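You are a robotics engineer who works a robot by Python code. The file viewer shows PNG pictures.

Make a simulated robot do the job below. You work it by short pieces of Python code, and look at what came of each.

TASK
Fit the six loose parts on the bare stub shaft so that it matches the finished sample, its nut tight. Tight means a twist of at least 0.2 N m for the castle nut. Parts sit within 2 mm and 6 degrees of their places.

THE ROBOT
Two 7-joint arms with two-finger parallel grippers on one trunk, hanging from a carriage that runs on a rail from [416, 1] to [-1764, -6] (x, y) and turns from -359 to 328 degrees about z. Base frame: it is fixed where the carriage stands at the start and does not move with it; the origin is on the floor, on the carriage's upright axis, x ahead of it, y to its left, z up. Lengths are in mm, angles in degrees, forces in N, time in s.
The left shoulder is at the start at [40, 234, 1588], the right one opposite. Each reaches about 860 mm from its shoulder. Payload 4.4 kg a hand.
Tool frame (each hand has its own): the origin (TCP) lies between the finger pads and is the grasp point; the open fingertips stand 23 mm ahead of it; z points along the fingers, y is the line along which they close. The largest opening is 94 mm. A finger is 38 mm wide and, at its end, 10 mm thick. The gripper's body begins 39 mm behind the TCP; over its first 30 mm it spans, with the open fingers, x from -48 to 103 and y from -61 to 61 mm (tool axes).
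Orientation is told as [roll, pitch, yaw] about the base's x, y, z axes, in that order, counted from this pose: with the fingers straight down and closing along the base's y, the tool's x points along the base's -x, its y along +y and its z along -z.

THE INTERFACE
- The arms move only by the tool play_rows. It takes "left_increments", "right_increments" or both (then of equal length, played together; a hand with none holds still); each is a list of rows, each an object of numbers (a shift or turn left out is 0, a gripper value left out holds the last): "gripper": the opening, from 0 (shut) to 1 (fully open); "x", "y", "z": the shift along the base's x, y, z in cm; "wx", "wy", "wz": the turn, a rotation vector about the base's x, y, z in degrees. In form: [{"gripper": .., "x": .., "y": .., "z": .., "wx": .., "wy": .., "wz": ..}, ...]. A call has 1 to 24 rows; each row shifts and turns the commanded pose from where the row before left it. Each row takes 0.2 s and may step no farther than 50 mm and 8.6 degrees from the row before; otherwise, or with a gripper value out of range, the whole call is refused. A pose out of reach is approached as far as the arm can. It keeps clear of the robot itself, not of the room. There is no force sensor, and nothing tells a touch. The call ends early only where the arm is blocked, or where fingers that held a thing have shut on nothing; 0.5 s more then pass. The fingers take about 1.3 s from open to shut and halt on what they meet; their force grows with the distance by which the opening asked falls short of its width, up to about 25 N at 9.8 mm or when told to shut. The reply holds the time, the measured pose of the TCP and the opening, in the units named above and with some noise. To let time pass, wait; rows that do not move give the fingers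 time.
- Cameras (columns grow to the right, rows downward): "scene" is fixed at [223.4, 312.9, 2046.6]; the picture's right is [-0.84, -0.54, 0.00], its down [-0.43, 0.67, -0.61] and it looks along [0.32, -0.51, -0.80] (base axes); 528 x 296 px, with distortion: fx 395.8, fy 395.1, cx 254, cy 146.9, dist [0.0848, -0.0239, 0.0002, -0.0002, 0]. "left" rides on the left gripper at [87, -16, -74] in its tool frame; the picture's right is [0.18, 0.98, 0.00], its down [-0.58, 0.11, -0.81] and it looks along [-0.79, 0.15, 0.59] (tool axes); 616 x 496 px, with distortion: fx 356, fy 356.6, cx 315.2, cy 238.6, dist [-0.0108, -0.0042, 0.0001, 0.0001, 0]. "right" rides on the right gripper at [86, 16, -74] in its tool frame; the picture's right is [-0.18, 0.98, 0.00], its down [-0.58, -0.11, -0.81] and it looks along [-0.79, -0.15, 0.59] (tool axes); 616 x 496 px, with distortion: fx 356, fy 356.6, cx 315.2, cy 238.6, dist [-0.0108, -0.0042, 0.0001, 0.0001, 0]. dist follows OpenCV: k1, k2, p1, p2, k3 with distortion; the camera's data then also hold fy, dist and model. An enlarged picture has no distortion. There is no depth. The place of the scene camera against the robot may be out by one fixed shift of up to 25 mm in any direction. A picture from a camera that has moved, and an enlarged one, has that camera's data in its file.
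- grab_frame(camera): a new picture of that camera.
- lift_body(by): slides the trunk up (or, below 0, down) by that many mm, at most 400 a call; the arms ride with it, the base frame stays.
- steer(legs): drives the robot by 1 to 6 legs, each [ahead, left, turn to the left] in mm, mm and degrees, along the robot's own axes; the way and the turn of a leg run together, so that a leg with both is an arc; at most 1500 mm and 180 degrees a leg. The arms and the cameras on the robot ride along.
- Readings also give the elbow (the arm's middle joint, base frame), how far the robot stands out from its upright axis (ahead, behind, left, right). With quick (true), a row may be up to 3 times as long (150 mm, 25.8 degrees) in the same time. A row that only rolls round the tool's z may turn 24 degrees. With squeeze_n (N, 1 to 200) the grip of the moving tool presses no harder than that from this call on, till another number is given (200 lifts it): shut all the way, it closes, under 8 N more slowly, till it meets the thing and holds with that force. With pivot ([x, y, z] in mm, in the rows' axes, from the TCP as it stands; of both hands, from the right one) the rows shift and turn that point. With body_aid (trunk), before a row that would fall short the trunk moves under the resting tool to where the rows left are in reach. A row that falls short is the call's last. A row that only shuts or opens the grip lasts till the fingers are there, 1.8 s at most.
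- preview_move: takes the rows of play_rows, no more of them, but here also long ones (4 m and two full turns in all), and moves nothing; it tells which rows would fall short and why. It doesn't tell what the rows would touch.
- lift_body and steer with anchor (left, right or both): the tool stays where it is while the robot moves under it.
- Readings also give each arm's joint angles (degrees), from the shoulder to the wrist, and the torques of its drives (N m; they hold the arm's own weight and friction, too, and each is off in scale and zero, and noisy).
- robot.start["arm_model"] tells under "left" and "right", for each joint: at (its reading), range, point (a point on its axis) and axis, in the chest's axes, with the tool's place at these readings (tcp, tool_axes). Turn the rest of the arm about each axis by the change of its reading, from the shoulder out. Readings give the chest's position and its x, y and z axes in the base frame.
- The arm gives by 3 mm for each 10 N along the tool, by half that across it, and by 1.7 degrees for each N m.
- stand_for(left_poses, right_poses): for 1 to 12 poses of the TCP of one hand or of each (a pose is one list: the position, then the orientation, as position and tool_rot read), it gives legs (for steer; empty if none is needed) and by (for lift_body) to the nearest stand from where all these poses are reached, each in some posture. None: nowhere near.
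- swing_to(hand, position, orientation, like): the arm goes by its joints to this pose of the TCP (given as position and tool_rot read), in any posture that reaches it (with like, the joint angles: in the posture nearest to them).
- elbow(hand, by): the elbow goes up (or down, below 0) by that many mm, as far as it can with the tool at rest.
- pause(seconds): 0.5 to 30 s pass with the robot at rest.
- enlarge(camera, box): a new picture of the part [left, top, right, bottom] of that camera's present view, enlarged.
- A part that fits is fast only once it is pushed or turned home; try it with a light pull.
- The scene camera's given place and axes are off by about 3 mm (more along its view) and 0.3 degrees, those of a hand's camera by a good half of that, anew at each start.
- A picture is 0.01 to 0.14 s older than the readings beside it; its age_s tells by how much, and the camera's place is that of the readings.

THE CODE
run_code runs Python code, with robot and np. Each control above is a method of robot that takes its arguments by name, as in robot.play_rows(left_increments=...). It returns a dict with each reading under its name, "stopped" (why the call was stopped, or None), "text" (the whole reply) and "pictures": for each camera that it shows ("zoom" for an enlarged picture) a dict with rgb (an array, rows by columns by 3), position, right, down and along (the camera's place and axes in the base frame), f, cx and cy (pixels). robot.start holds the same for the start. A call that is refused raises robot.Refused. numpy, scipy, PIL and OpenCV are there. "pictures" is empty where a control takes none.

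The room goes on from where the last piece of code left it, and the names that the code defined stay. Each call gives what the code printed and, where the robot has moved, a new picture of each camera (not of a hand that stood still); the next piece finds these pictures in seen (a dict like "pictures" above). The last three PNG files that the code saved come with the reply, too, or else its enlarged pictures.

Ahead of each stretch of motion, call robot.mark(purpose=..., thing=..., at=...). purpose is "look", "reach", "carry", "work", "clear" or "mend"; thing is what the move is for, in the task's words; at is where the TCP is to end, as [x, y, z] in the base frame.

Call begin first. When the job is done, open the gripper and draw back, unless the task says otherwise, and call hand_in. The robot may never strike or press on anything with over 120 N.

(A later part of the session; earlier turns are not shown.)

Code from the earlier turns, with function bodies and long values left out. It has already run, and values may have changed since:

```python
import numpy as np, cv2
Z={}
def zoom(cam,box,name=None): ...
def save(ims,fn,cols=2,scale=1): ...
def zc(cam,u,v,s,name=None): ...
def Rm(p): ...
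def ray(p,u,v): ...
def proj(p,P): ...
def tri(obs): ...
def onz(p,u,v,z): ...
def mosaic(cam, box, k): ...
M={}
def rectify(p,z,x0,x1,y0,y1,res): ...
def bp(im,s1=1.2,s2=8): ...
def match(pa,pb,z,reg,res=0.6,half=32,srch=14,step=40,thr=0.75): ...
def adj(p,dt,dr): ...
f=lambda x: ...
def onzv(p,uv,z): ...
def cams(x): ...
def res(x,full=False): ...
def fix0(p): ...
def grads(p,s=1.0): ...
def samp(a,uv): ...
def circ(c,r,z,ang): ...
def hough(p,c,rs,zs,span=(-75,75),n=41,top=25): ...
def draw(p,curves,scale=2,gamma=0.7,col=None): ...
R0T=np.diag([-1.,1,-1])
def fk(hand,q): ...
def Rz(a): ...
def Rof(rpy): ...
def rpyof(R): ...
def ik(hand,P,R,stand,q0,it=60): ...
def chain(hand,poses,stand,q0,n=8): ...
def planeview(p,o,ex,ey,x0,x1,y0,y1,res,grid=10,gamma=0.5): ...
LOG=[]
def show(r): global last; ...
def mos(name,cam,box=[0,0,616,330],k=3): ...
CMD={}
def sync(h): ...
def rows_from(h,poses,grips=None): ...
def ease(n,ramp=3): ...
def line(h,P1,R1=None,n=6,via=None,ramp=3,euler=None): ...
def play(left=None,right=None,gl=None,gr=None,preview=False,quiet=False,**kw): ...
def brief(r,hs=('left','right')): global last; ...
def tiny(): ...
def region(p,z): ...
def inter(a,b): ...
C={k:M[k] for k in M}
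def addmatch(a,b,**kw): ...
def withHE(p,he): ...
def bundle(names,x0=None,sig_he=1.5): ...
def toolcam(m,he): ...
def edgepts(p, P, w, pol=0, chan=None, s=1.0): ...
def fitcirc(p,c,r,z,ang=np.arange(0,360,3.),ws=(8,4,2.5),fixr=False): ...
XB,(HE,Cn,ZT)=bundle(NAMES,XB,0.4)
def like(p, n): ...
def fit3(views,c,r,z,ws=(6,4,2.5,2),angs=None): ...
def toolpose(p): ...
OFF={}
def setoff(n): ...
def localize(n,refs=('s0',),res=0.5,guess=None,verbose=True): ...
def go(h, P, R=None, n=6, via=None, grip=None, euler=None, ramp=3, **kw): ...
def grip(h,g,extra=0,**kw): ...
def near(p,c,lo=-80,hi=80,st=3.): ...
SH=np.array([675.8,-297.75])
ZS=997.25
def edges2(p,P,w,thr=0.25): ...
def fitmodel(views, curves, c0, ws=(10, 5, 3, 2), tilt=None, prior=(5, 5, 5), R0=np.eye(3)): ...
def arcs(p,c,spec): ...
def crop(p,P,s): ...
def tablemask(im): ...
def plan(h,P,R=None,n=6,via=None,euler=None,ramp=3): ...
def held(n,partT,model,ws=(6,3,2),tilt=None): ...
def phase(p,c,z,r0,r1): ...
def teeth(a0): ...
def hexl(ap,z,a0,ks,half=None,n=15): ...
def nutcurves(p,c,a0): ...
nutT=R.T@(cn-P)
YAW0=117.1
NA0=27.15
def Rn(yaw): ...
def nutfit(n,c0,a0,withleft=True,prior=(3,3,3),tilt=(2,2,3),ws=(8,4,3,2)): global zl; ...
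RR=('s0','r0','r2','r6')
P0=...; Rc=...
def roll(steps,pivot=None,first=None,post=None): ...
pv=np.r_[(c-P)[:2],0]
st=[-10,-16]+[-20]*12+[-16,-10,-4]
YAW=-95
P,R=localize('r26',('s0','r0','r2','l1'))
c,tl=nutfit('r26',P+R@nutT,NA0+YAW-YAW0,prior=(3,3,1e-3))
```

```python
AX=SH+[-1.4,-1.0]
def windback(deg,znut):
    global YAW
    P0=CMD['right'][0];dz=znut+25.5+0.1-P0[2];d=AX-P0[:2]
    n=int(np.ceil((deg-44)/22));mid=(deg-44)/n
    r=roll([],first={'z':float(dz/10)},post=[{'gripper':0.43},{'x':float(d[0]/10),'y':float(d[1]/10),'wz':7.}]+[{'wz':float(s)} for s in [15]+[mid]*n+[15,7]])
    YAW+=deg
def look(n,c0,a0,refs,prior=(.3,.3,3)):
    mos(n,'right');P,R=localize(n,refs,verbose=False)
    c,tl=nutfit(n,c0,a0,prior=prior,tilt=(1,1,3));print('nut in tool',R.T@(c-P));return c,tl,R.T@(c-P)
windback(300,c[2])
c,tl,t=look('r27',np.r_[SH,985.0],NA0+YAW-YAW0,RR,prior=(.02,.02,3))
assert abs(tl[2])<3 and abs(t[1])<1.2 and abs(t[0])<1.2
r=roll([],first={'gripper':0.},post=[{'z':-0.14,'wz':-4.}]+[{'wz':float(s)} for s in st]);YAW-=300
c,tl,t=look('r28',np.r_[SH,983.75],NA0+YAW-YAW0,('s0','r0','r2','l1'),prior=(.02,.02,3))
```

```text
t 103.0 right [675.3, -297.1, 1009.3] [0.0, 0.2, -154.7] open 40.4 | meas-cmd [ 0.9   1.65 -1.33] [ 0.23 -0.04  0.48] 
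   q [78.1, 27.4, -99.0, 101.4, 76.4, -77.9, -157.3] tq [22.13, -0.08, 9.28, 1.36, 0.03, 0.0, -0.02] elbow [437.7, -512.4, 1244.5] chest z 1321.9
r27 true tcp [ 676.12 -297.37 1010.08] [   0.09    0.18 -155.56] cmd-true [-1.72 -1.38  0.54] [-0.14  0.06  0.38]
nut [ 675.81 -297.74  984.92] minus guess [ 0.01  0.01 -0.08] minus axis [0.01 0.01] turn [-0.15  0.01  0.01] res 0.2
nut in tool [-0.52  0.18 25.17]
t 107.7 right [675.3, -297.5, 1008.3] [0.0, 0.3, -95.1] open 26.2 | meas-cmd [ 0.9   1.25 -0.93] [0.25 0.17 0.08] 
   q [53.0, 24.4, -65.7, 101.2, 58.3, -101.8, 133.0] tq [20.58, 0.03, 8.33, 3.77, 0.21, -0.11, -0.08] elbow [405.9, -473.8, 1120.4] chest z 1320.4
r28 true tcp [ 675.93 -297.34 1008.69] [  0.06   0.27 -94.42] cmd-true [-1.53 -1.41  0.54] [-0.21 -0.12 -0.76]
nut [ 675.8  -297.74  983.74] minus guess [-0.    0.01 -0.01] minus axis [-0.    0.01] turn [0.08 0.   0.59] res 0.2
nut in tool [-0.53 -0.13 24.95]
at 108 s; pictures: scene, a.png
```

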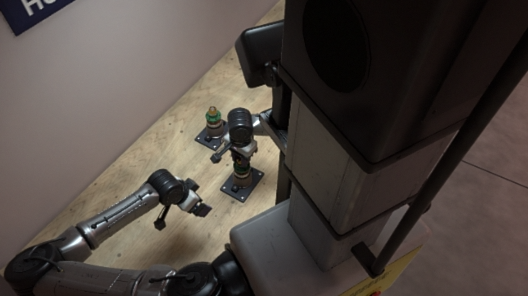

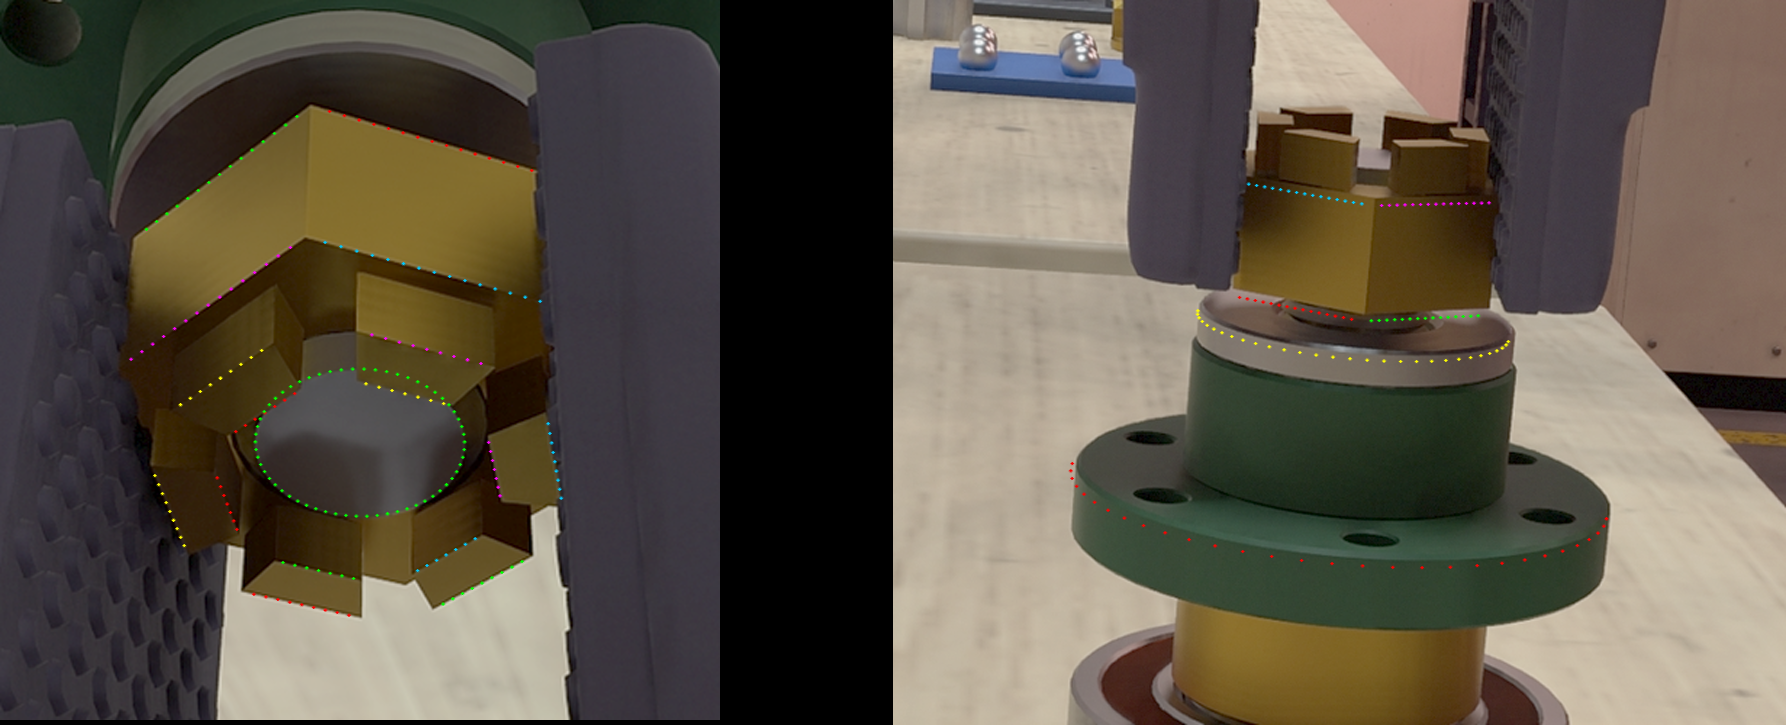

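```python
zn=983.72
for k in range(2):
    windback(300,zn+0.5)
    r=roll([],first={'gripper':0.},post=[{'z':-0.14,'wz':-4.}]+[{'wz':float(s)} for s in st]);YAW-=300;zn-=1.25
    c,tl,t=look('r29_%d'%k,np.r_[SH,zn],NA0+YAW-YAW0,('s0','r0','r2','l1'),prior=(.02,.02,3))
    if r['stopped'] or abs(c[2]-zn)>0.4 or abs(tl[2])>3 or last['right_opening']>27.2: print('check');break
```

```text
t 112.1 right [675.6, -297.1, 1007.8] [0.0, 0.0, -155.3] open 40.4 | meas-cmd [ 1.2   1.65 -2.02] [ 0.14  0.14 -0.12] 
   q [78.3, 27.3, -99.2, 101.3, 76.6, -78.0, -156.7] tq [22.17, 0.97, 10.11, 1.28, 0.18, -0.03, -0.01] elbow [440.6, -510.7, 1245.5] chest z 1321.3
t 116.7 right [674.5, -297.4, 1007.8] [0.1, 0.0, -95.4] open 26.4 | meas-cmd [ 0.1   1.35 -0.62] [-0.06  0.1  -0.22] 
   q [53.2, 24.4, -65.9, 101.2, 58.2, -101.7, 133.4] tq [20.37, 0.01, 8.34, 4.57, 0.13, -0.18, -0.06] elbow [404.8, -473.6, 1119.0] chest z 1321.5
r29_0 true tcp [ 675.92 -297.39 1008.3 ] [  0.06   0.07 -94.72] cmd-true [-1.52 -1.36  0.12] [-0.01 -0.13 -0.46]
nut [ 675.8  -297.74  982.5 ] minus guess [-0.    0.01  0.03] minus axis [-0.    0.01] turn [ 0.04 -0.04  0.42] res 0.2
nut in tool [-0.39 -0.12 25.8 ]
t 121.0 right [674.2, -296.9, 1007.4] [0.1, 0.2, -155.1] open 40.3 | meas-cmd [-0.2   1.85 -1.17] [ 0.14 -0.08  0.08] 
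   q [78.2, 27.4, -99.4, 101.3, 76.4, -77.6, -156.9] tq [22.45, -0.25, 9.64, 1.96, 0.11, -0.01, -0.07] elbow [438.8, -510.1, 1244.8] chest z 1322.2
t 125.8 right [675.4, -297.6, 1005.8] [0.2, 0.3, -95.6] open 26.4 | meas-cmd [ 1.    1.15 -1.37] [ 0.23 -0.03 -0.42] 
   q [53.7, 24.7, -66.9, 101.2, 58.8, -100.8, 133.8] tq [20.02, -0.65, 8.05, 5.24, 0.54, -0.2, -0.02] elbow [407.6, -477.2, 1123.6] chest z 1319.6
r29_1 true tcp [ 675.9  -297.49 1006.56] [  0.12   0.17 -94.9 ] cmd-true [-1.5  -1.26  0.61] [-0.11 -0.07 -0.27]
nut [ 675.8  -297.75  981.23] minus guess [-0.    0.    0.01] minus axis [-0.  0.] turn [ 0.   -0.01 -0.01] res 0.2
nut in tool [-0.34 -0.13 25.33]
at 126 s; pictures: scene, a.png
```

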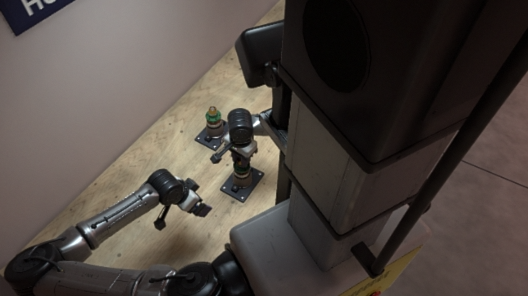

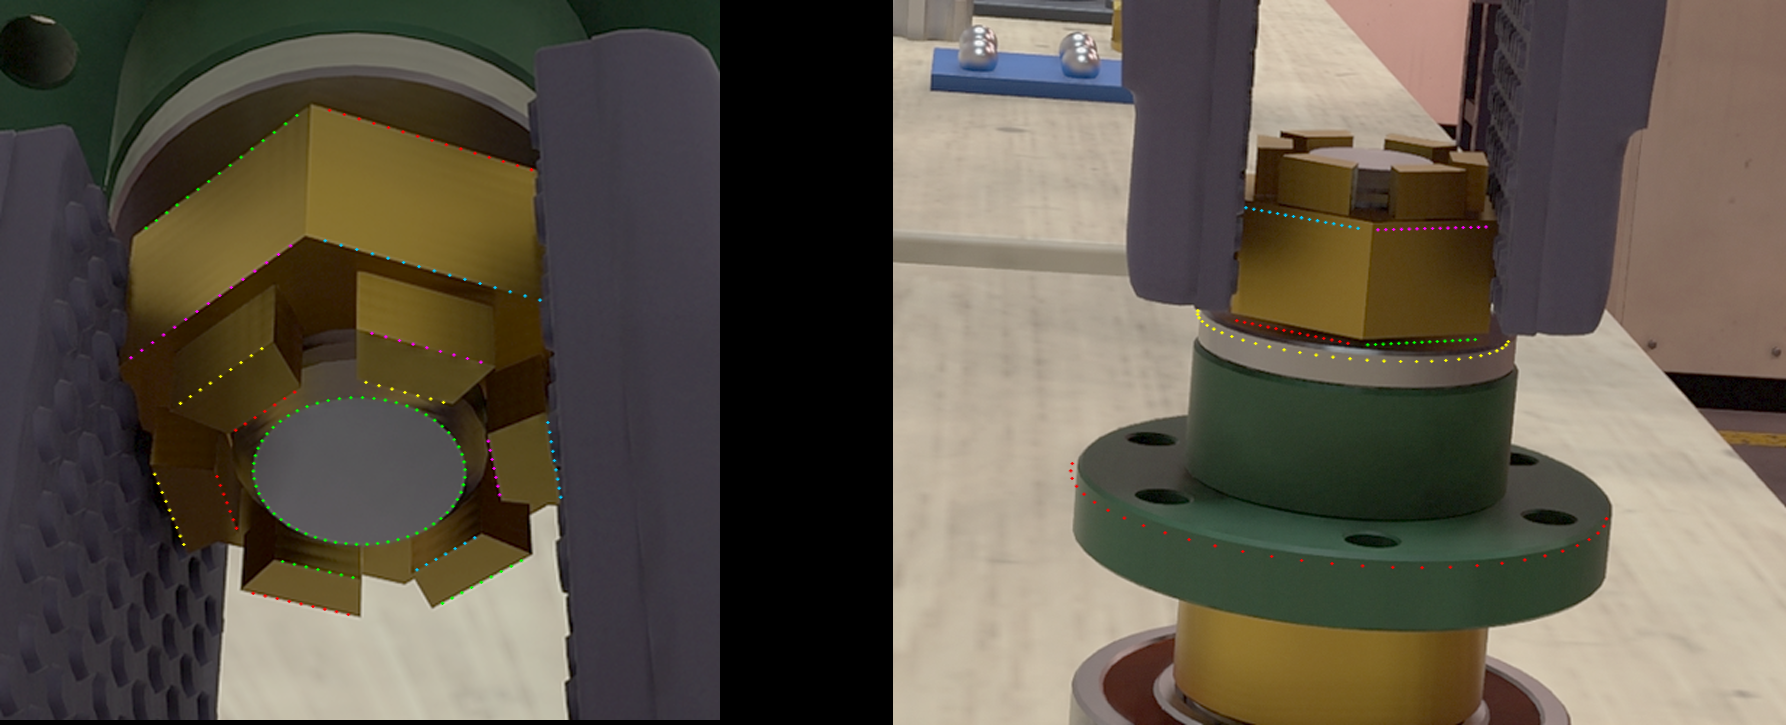

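```python
windback(300,zn+0.6)
r=roll([],first={'gripper':0.},post=[{'z':-0.12,'wz':-4.}]+[{'wz':float(s)} for s in [-10,-16]+[-20]*9+[-14,-10,-6]]);YAW-=240
def inhand():
    # nut's turn and place against the fingers, from the hand camera alone
    p=zc('right',310,170,62);p['cam']='right';q=toolcam(p,HE['right'])
    for k in('position','right','down','along'): q[k]=R0T@q[k]
    cc,tl,info,cu=fitmodel([q],[nutcurves(q,[0,0],30+inhand.a)],[0.4,-0.1,-25.5],ws=(12,8,4,3),prior=(.3,.3,2),tilt=(1,1,5))
    inhand.a+=tl[2];print('   nut against hand: turn %.2f'%inhand.a,cc,'res',np.median([i[2] for i in info]));save([draw(q,cu[0],1.2,.6)],'b.png',1);return inhand.a
inhand.a=0;inhand()
while YAW>-125 and abs(last['right_joint torques'][6])<0.22 and last['right_opening']<26.9 and abs(inhand.a)<1.5 and not last['stopped']:
    r=roll([-5,-5]);YAW-=10;print('   yaw',YAW);inhand()
```

```text
t 130.2 right [675.1, -296.3, 1006.4] [0.2, 0.0, -155.2] open 40.3 | meas-cmd [ 0.7   2.45 -1.02] [-0.04  0.06 -0.02] 
   q [79.0, 27.1, -100.3, 101.3, 76.9, -77.2, -156.5] tq [22.12, 1.13, 10.26, 1.64, 0.15, -0.13, -0.09] elbow [440.9, -513.1, 1245.2] chest z 1319.6
t 134.2 right [674.8, -297.4, 1006.4] [0.1, 0.0, -35.2] open 26.0 | meas-cmd [0.4  1.35 0.18] [-0.11 -0.01 -0.02] 
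   q [59.7, 26.5, -75.1, 101.0, 63.6, -95.1, 76.6] tq [19.45, 0.93, 8.37, 2.75, -0.1, -0.18, 0.1] elbow [409.9, -490.8, 1150.6] chest z 1321.9
   nut against hand: turn -0.03 [  0.41  -0.14 -26.27] res 0.2
t 135.0 right [674.8, -297.4, 1006.3] [-0.1, 0.0, -45.2] open 26.0 | meas-cmd [0.4  1.35 0.08] [-0.26  0.16 -0.02] 
   q [59.2, 26.3, -74.4, 101.0, 63.2, -95.7, 86.4] tq [19.9, 0.35, 8.87, 2.84, -0.08, -0.18, 0.18] elbow [409.3, -487.8, 1147.6] chest z 1322.0
   yaw -45
   nut against hand: turn 0.14 [  0.37  -0.14 -26.27] res 0.25
t 135.6 right [674.8, -297.3, 1006.3] [-0.1, 0.0, -54.4] open 26.0 | meas-cmd [0.4  1.45 0.08] [-0.23  0.2   0.78] 
   q [58.1, 26.0, -73.0, 100.9, 62.2, -96.8, 95.2] tq [20.75, -0.59, 9.61, 2.65, 0.01, 0.08, 0.28] elbow [411.7, -488.5, 1144.7] chest z 1321.9
   yaw -55
   nut against hand: turn 0.52 [  0.42  -0.13 -26.27] res 0.2
at 136 s; pictures: scene, right, b.png
```

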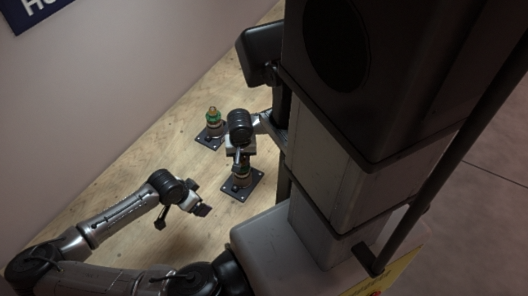

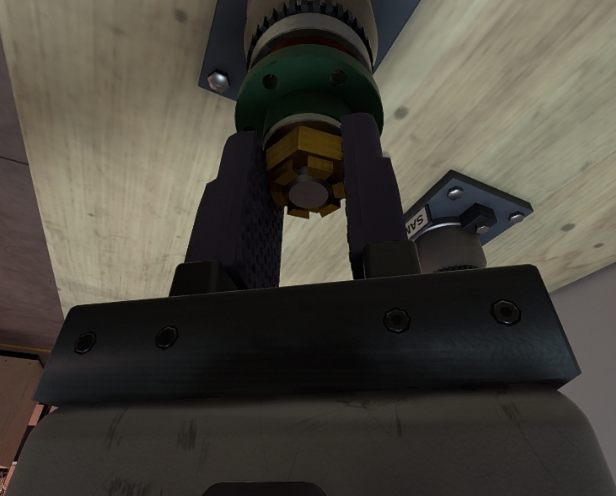

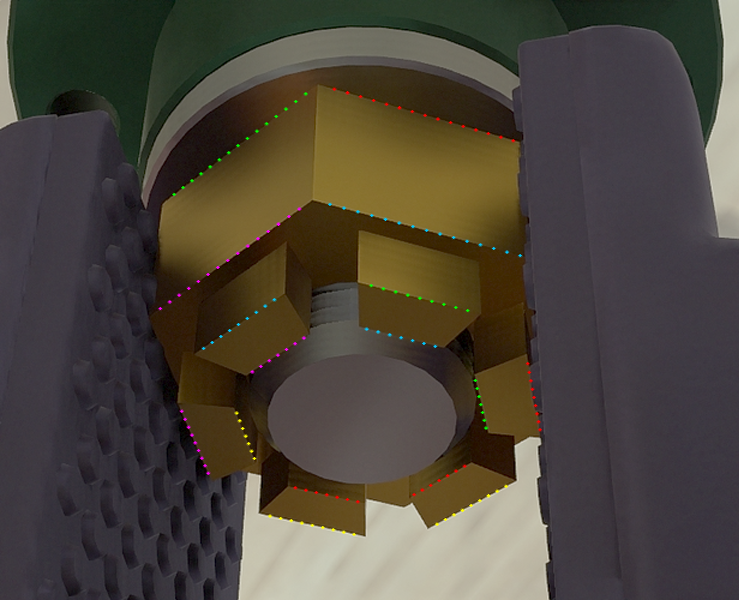

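```python
for k in range(2):
    r=roll([-4,-4,0]);YAW-=8;print('   yaw',YAW);inhand()
    if last['right_joint torques'][6]>0.5 or abs(inhand.a)>3 or last['stopped']: break
c,tl,t=look('r30',np.r_[SH,980],NA0+YAW-YAW0+inhand.a,('s0','r0','r2','l1'),prior=(.02,.02,3))
print('idle j7',np.mean([l['right_joint torques'][6] for l in LOG[:45]]),np.std([l['right_joint torques'][6] for l in LOG[:45]]))
```

```text
t 136.4 right [674.8, -297.3, 1006.2] [-0.2, -0.3, -62.6] open 26.1 | meas-cmd [ 0.4   1.45 -0.02] [-0.51  0.18  0.58] 
   q [57.1, 25.7, -71.7, 101.0, 61.3, -97.8, 102.8] tq [18.54, 0.76, 8.19, 3.75, 0.34, -0.15, 0.47] elbow [410.4, -483.5, 1139.8] chest z 1322.0
   yaw -63
   nut against hand: turn 1.03 [  0.35  -0.13 -26.26] res 0.25
t 137.2 right [674.8, -297.4, 1006.2] [-0.2, 0.1, -70.6] open 26.1 | meas-cmd [ 0.4   1.35 -0.02] [-0.1   0.38  0.58] 
   q [56.1, 25.4, -70.2, 100.8, 60.8, -98.7, 110.0] tq [20.69, 0.56, 9.73, 3.46, -0.09, -0.18, 0.52] elbow [409.5, -484.5, 1133.9] chest z 1322.0
   yaw -71
   nut against hand: turn 1.47 [  0.39  -0.12 -26.24] res 0.2
r30 true tcp [ 675.95 -297.48 1006.28] [ -0.15   0.07 -69.92] cmd-true [-1.55 -1.27 -0.06] [ 0.11 -0.33 -1.26]
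nut [ 675.81 -297.75  980.16] minus guess [ 0.01 -0.    0.16] minus axis [ 0.01 -0.  ] turn [-0.1   0.12  0.91] res 0.2
nut in tool [-0.24 -0.15 26.12]
idle j7 -0.06822222222222223 0.04148835921818654
at 137 s; pictures: scene, right, b.png, a.png
```

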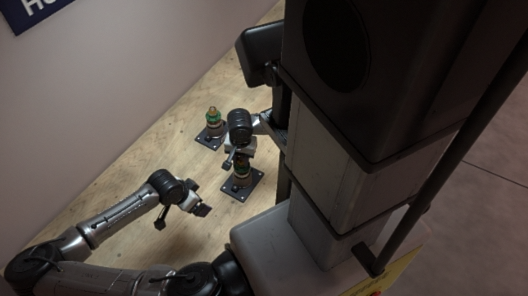

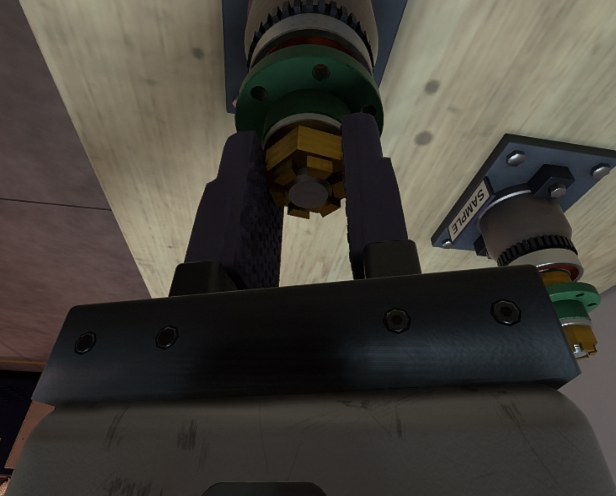

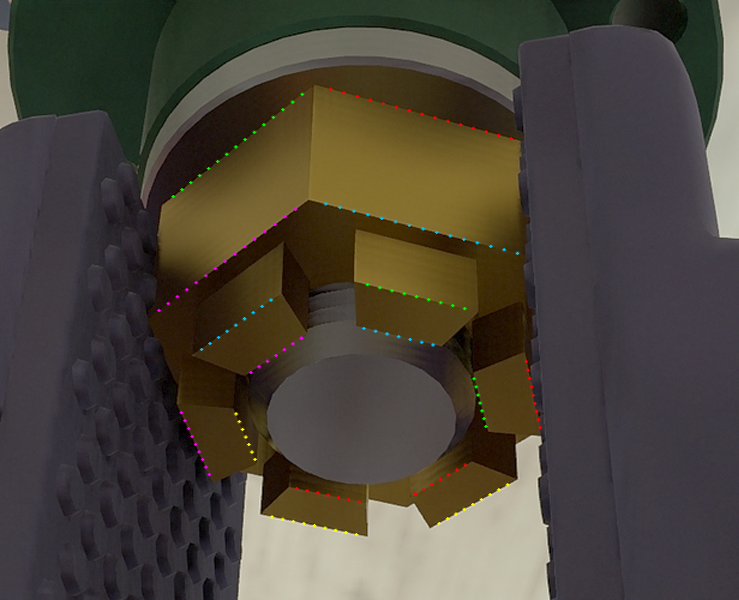

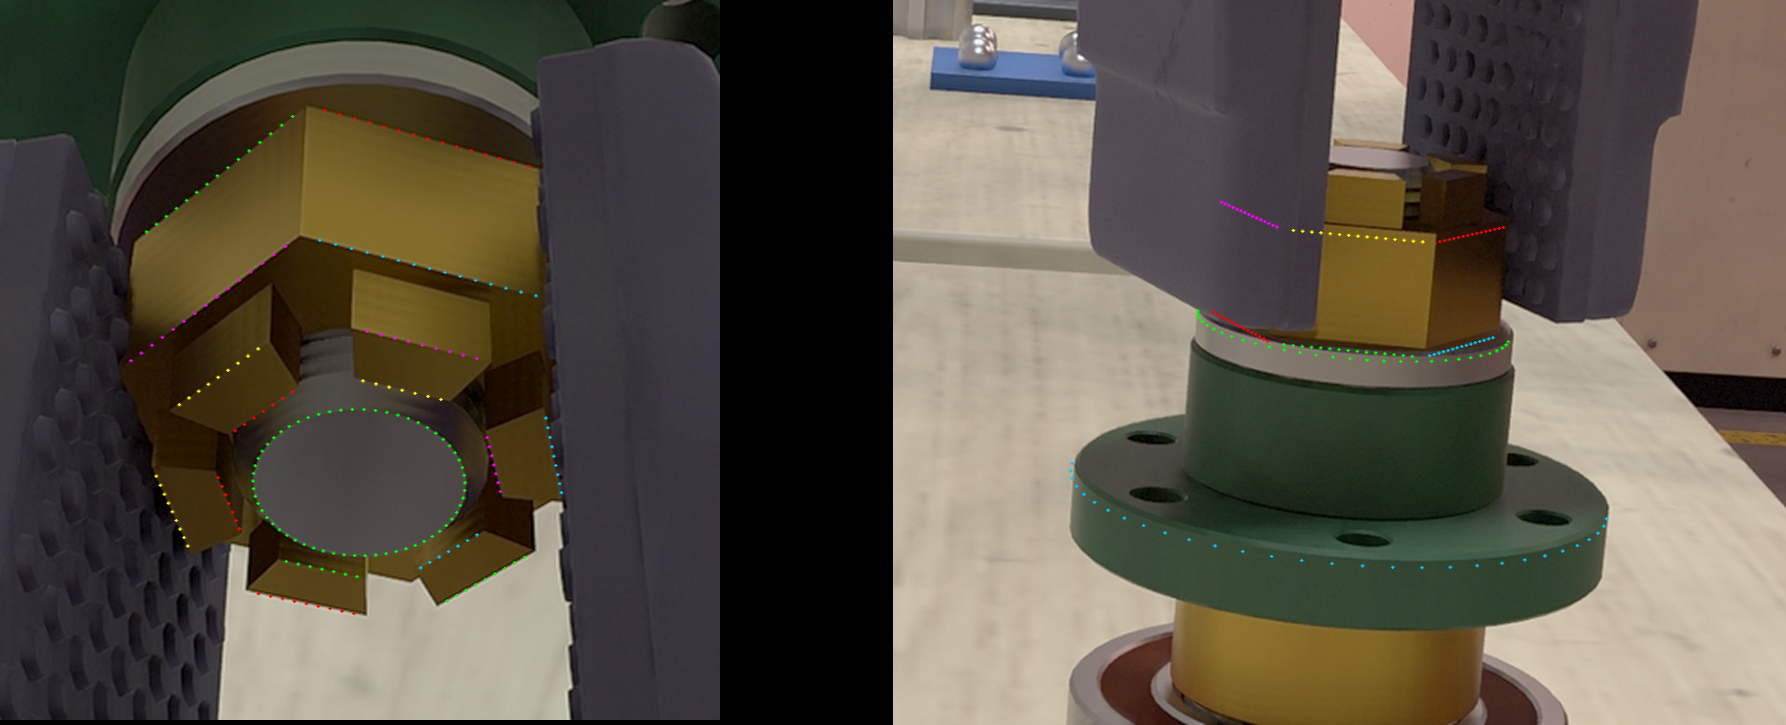

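```python
SM=np.array([885.9,-426.6])
vs=[like(Z['l1_sample'],'l1'),like(Z['s_sample'],'s0')]
cs,tls,info,cu=fitmodel(vs,[nutcurves(q,SM,30) for q in vs],np.r_[SM,980.2],ws=(6,4,3,2),prior=(.02,.02,3),tilt=(1e-3,1e-3,10));print('sample nut',cs,30+tls[2],np.median([i[2] for i in info]))
print('our nut',c,(NA0+YAW-YAW0+inhand.a+tl[2])%60)
ims=[draw(crop(q,cs+[0,0,6],90),k,3.5,.7) for q,k in zip(vs,cu)]
r=roll([],first={'wz':2.0,'z':0.1},post=[{'z':0.15},{'z':0.}]);YAW+=2
c2,tl2,t=look('r31',np.r_[SH,980],NA0+YAW-YAW0,('s0','r0','r2','l1'),prior=(.02,.02,3));print('angle',(NA0+YAW-YAW0+tl2[2])%60)
save(ims,'b.png')
```

```text
sample nut [ 885.9  -426.6   980.84] 30.154195361456416 0.1
our nut [ 675.81 -297.75  980.16] 21.432265518448105
t 137.8 right [674.7, -297.2, 1006.2] [-0.2, 0.0, -69.4] open 26.0 | meas-cmd [ 0.3   1.55 -2.52] [-0.2   0.34 -0.22] 
   q [56.1, 25.4, -70.3, 101.0, 60.7, -98.6, 109.2] tq [23.15, -0.36, 8.85, 6.08, 0.61, -0.37, -0.28] elbow [409.3, -482.9, 1133.8] chest z 1321.9
r31 true tcp [ 675.84 -297.27 1006.32] [ -0.08  -0.01 -69.62] cmd-true [-1.44 -1.48  2.4 ] [ 0.17 -0.22  0.44]
nut [ 675.81 -297.75  980.16] minus guess [ 0.01 -0.    0.16] minus axis [ 0.01 -0.  ] turn [-0.08  0.05 -0.05] res 0.2
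nut in tool [-0.43 -0.16 26.16]
angle 21.00484599420713
at 138 s; pictures: scene, a.png, b.png
```

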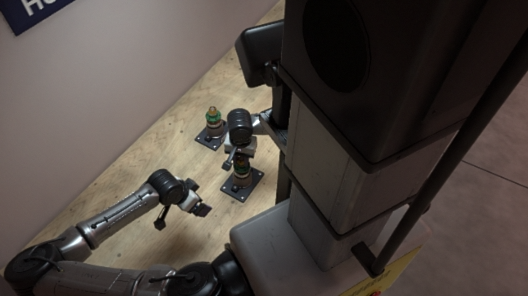

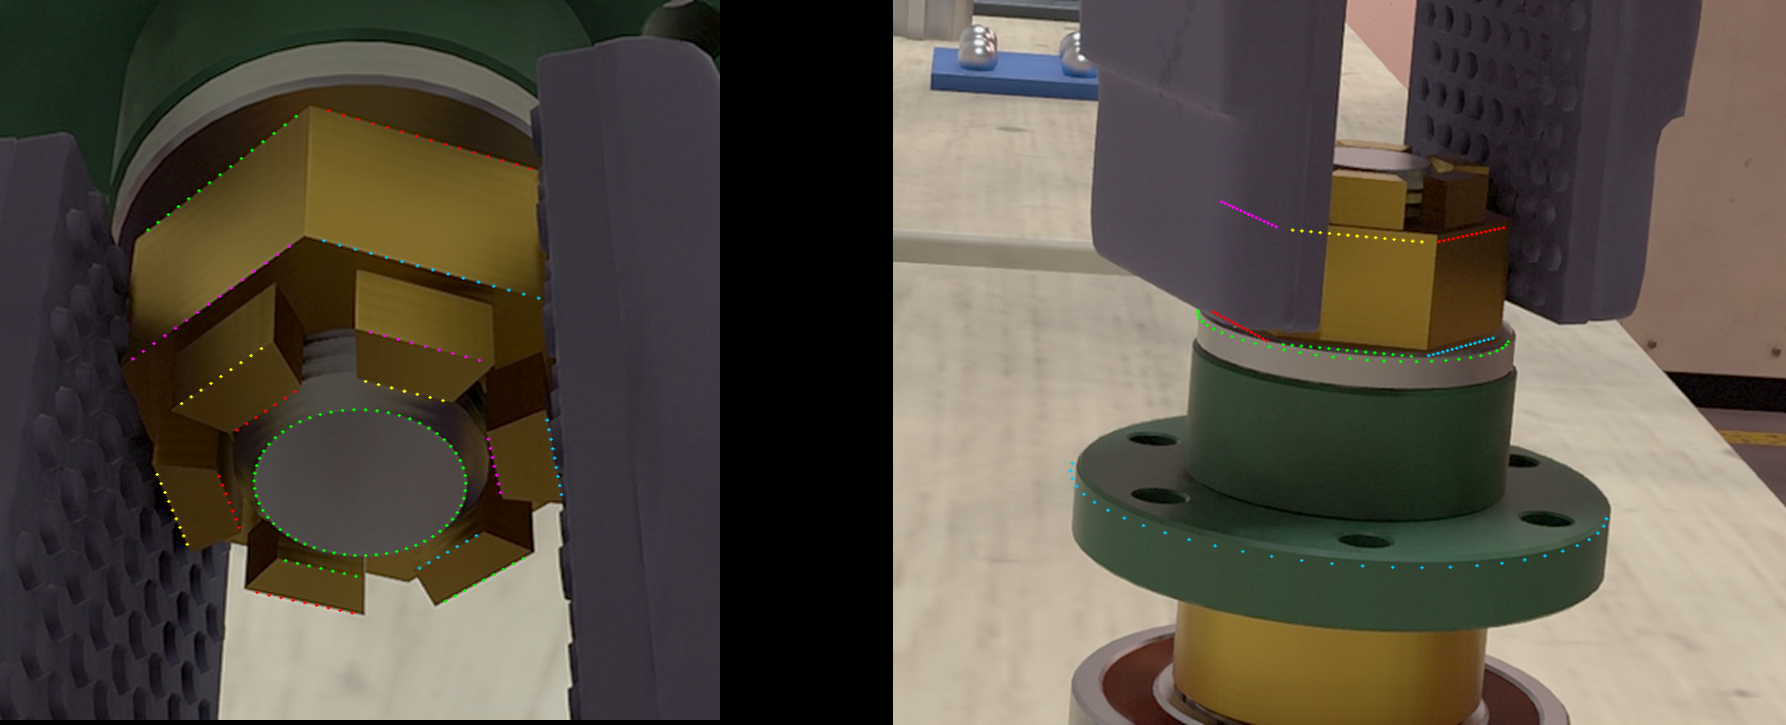

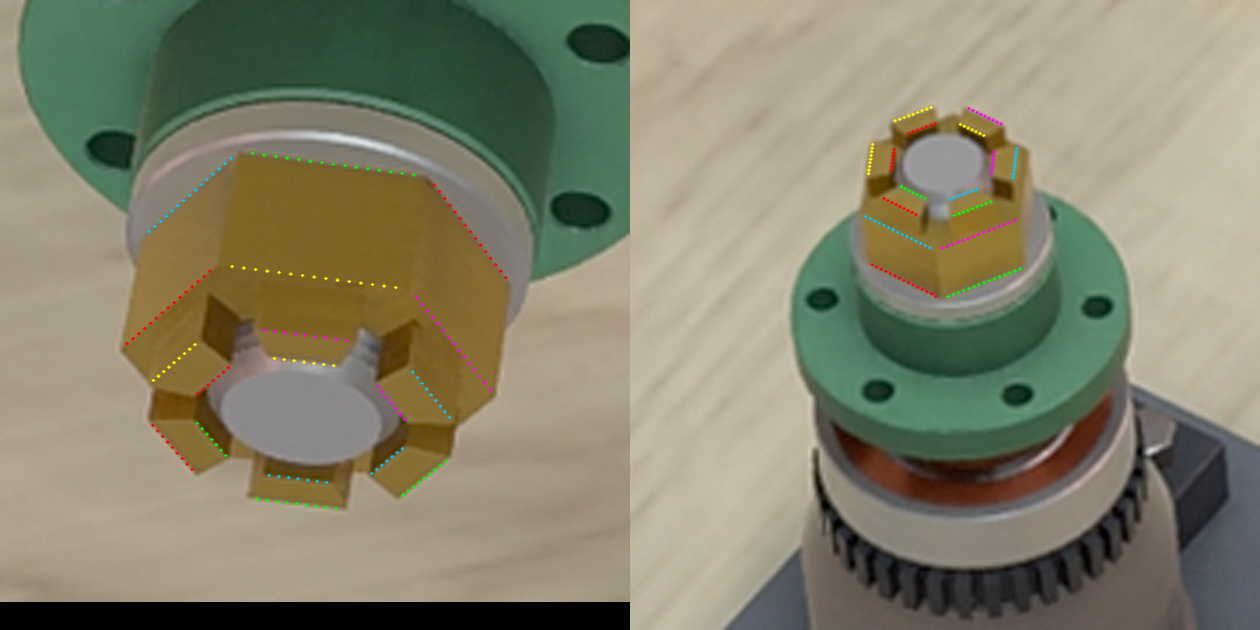

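```python
r=roll([4,4,0],first={'z':-0.24,'wz':4.0});YAW+=12
r=roll([-4,-3.5,0]);YAW-=7.5
c2,tl2,t=look('r32',np.r_[SH,980],NA0+YAW-YAW0+2,('s0','r0','r2','l1'),prior=(.02,.02,3));print('angle',(NA0+YAW-YAW0+2+tl2[2])%60)
```

```text
t 138.8 right [674.6, -297.1, 1006.3] [0.0, 0.0, -57.9] open 26.0 | meas-cmd [ 0.2   1.65 -0.02] [-0.16  0.12 -0.72] 
   q [57.9, 26.0, -72.7, 101.0, 62.2, -97.0, 98.5] tq [21.31, 0.26, 8.64, 4.11, 0.22, 0.0, -0.49] elbow [410.3, -486.6, 1143.2] chest z 1321.6
t 139.4 right [674.9, -296.8, 1006.0] [-0.1, -0.1, -63.6] open 26.1 | meas-cmd [ 0.5   1.95 -0.32] [-0.28  0.19  1.08] 
   q [57.1, 25.8, -71.7, 101.1, 61.6, -97.7, 103.9] tq [20.7, 0.84, 8.64, 4.21, -0.05, -0.27, 0.42] elbow [408.1, -485.8, 1140.0] chest z 1321.6
r32 true tcp [ 675.55 -296.87 1006.33] [ -0.06  -0.03 -62.8 ] cmd-true [-1.15 -1.88 -0.01] [ 0.2  -0.19 -1.88]
nut [ 675.81 -297.75  980.14] minus guess [ 0.01 -0.    0.14] minus axis [ 0.01 -0.  ] turn [-0.1   0.07  0.47] res 0.2
nut in tool [-0.89 -0.14 26.2 ]
angle 28.021249818276544
at 139 s; pictures: scene, right, a.png
```

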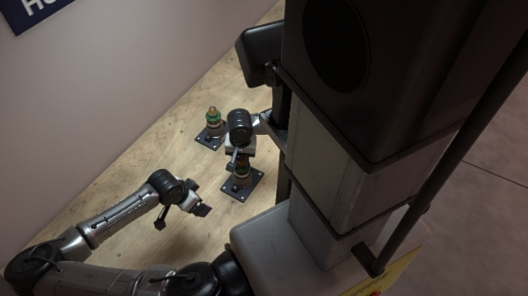

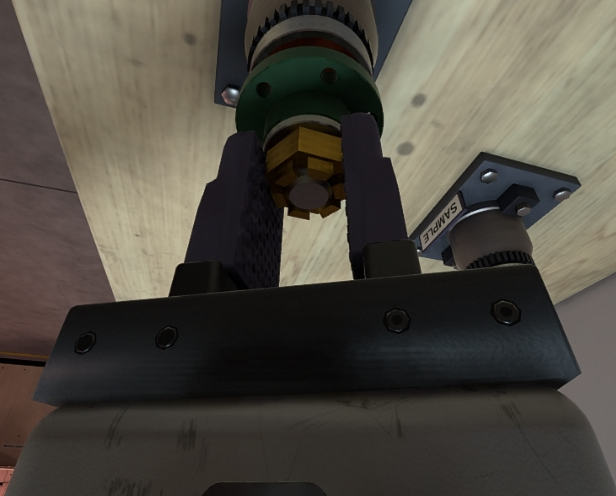

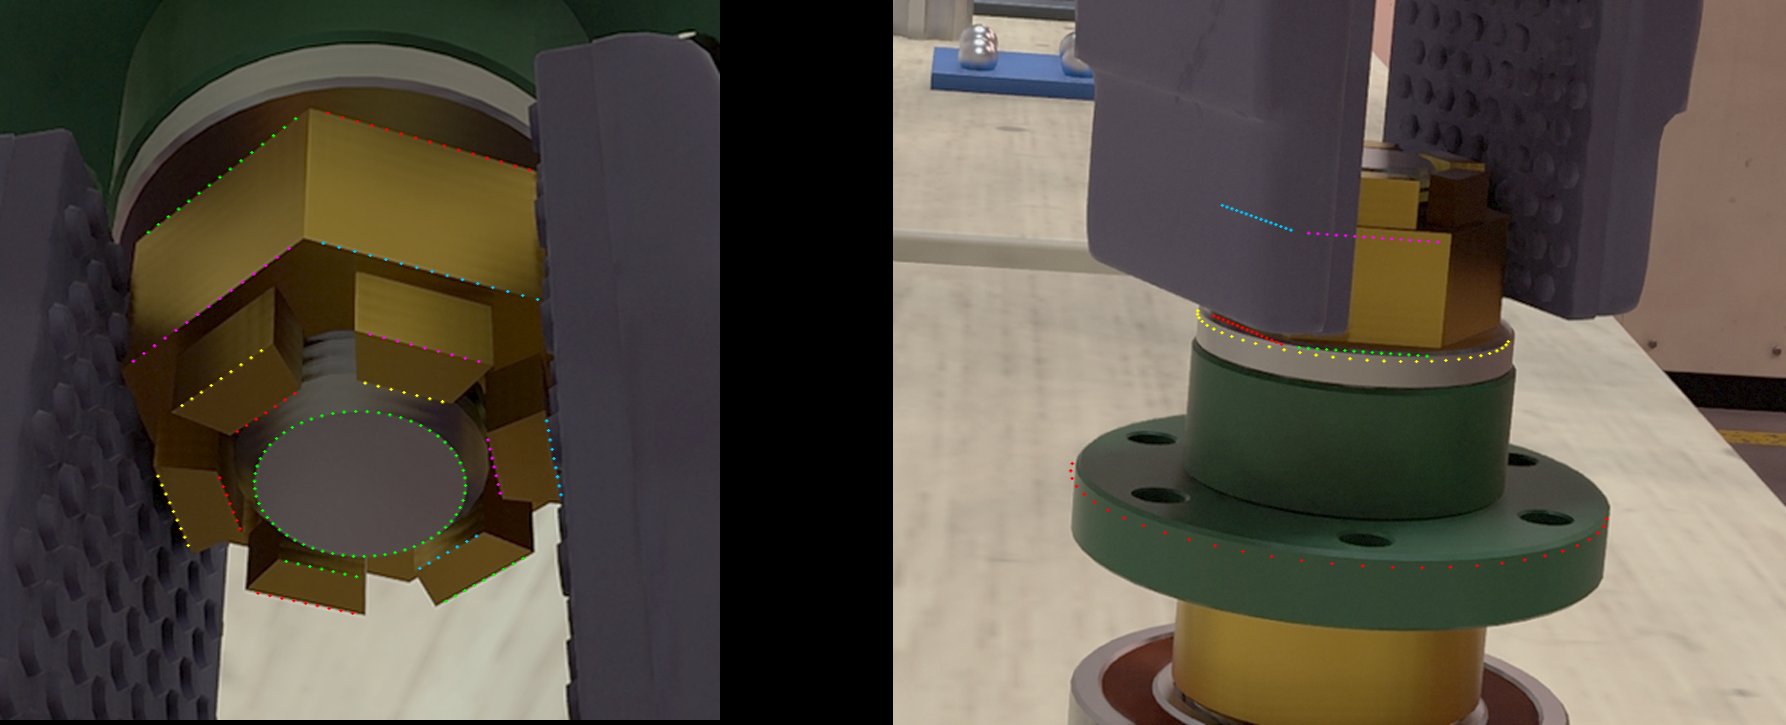

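```python
robot.mark(purpose='clear',thing='castle nut',at=[585,-375,1075])
grip('right',0.55)
pr=plan('right',[585,-375,1075],None,9,via=[[675.6,-297,1075],[665,-305,1080]])
play(right=pr,gr={3:1.0})
mos('s9','scene',[185,95,275,205],6);C['s9']=like(M['s9'],'s0')
mos('l25','left');localize('l25',('s0','r0','l1','r2'),res=0.7)
zl=like(zc('left',310,205,55),'l25')
cur=[circ(SH,r,z,near(zl,SH,-90,90,6)) for r,z in[(29,912.9),(27.5,925),(27.5,937),(29,955.1),(29,961.9),(17,977),(16.7,980),(6.55,ZS)]]
vs=[C['s9']];cs,tls,info,cu=fitmodel(vs,[nutcurves(q,SH,28) for q in vs],np.r_[SH,980.2],ws=(4,3,2),prior=(.02,.02,3),tilt=(1e-3,1e-3,10));print('our nut',cs,28+tls[2])
save([cv2.resize(C['s9']['rgb'],None,fx=1.5,fy=1.5,interpolation=cv2.INTER_CUBIC),draw(zl,cur,1.6,.6)[::-1,::-1]],'a.png')
```

```text
t 140.4 right [674.9, -296.9, 1005.9] [-0.2, 0.1, -64.6] open 51.4 | meas-cmd [ 0.5   1.85 -0.42] [-0.14  0.37  0.08] 
   q [57.0, 25.7, -71.5, 101.0, 61.5, -97.8, 104.9] tq [20.5, 0.58, 8.63, 3.72, 0.08, -0.1, -0.02] elbow [408.1, -485.8, 1140.0] chest z 1321.6
t 142.6 right [583.2, -376.8, 1073.6] [0.1, 0.3, -64.7] open 93.7 | meas-cmd [-0.65  0.08 -1.39] [ 0.17  0.18 -0.02] 
   q [60.6, 45.2, -68.1, 118.7, 72.4, -99.5, 104.5] tq [18.53, 2.65, 8.87, 2.22, 0.07, -0.27, -0.09] elbow [314.4, -562.5, 1191.6] chest z 1319.6
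l25 loc [ 0.24 -0.4   0.53 -0.09 -0.06  0.03] [('s0', 267), ('r0', 237), ('l1', 128), ('r2', 139)] med 0.06 sd [0.03 0.03 0.02 0.   0.   0.  ]
l25 true tcp [ 704.98  -84.93 1018.99] [  -0.23  -25.46 -104.75] cmd-true [-1.12  0.24  0.17] [ 0.34 -0.07 -0.29]
our nut [ 675.8  -297.75  980.08] 26.979838275117924
at 143 s; pictures: scene, right, a.png
```

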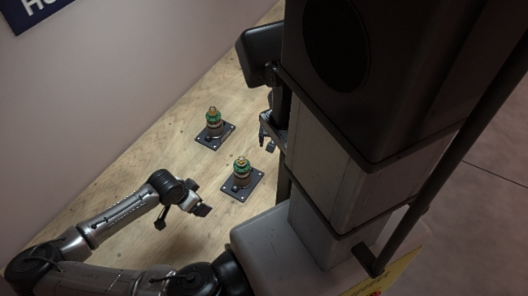

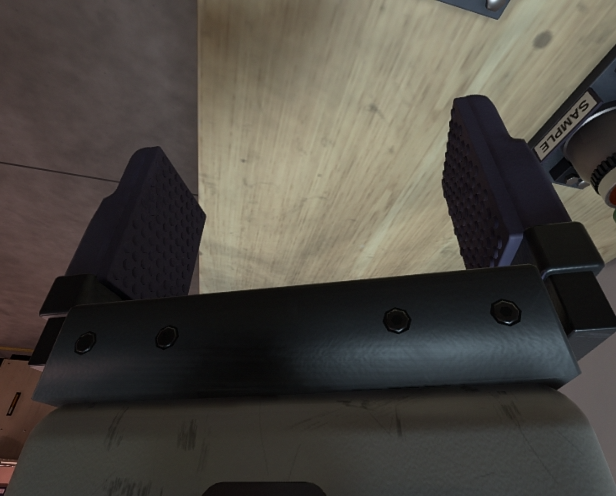

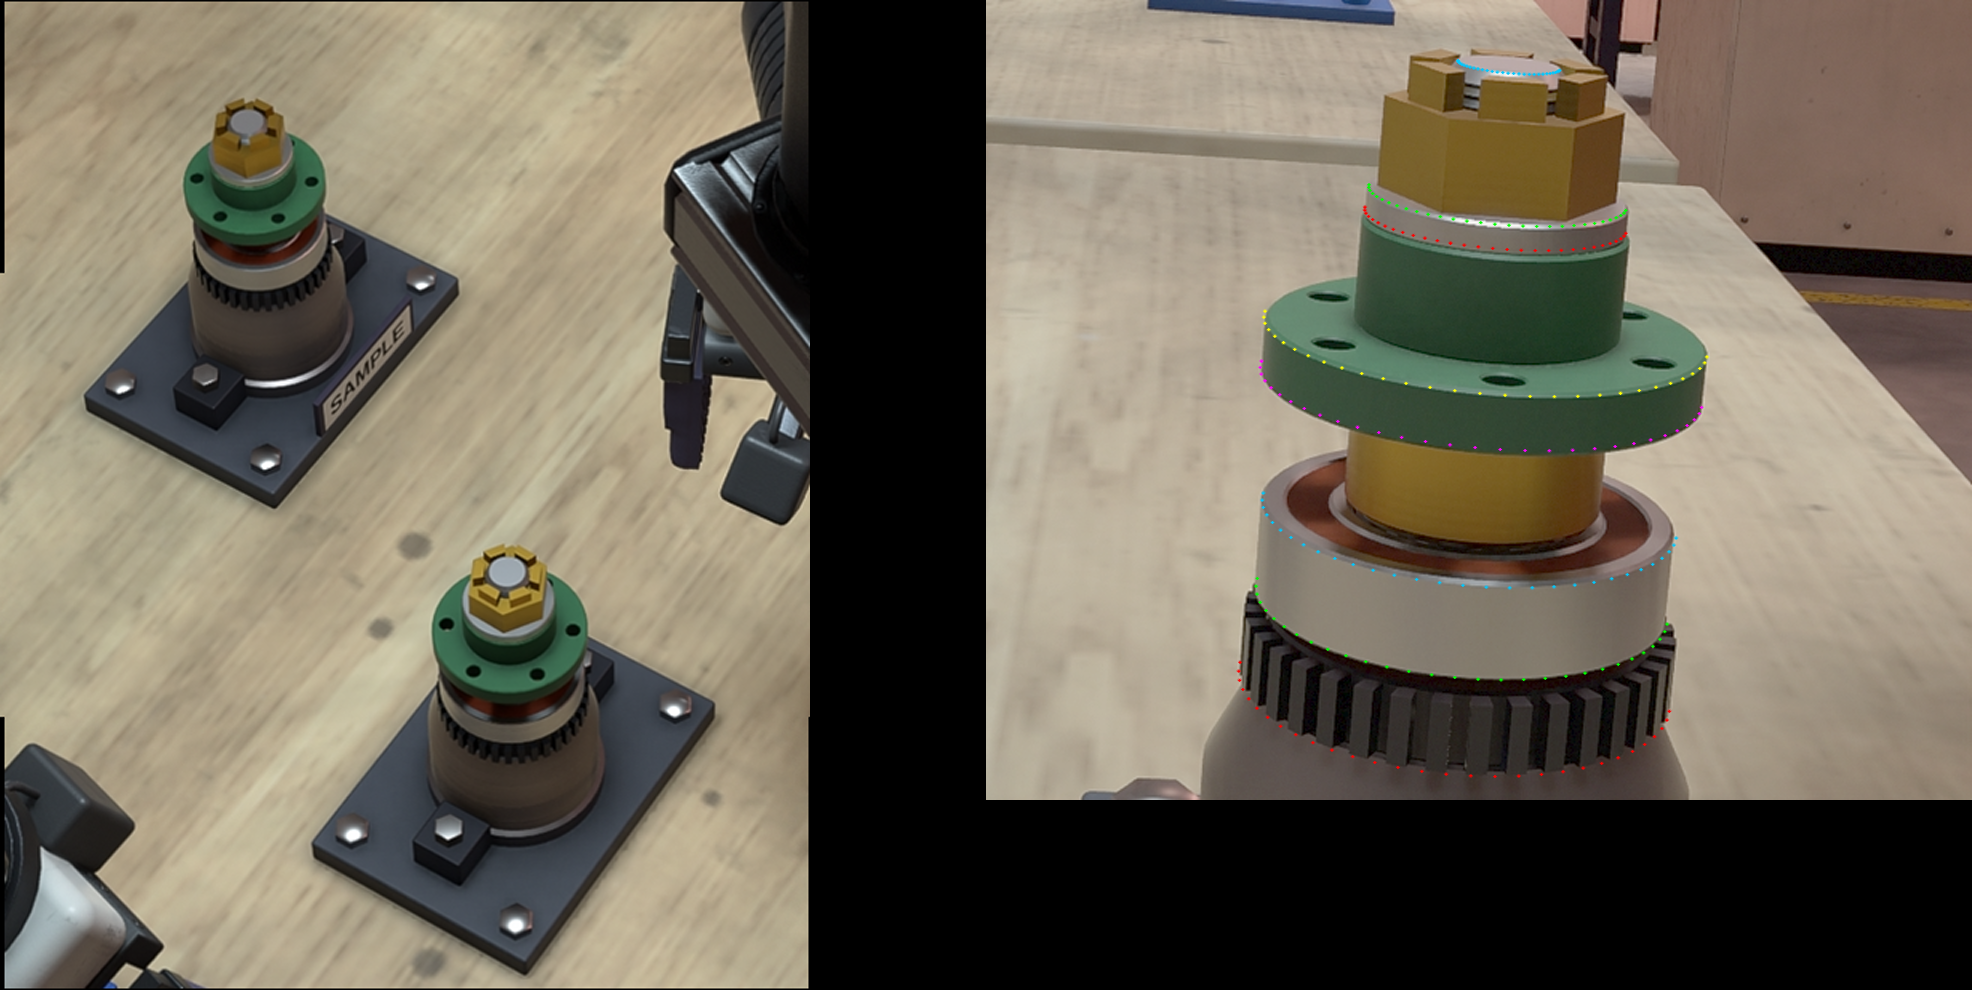

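Request:
hand_in()

```text
Handed in.
```

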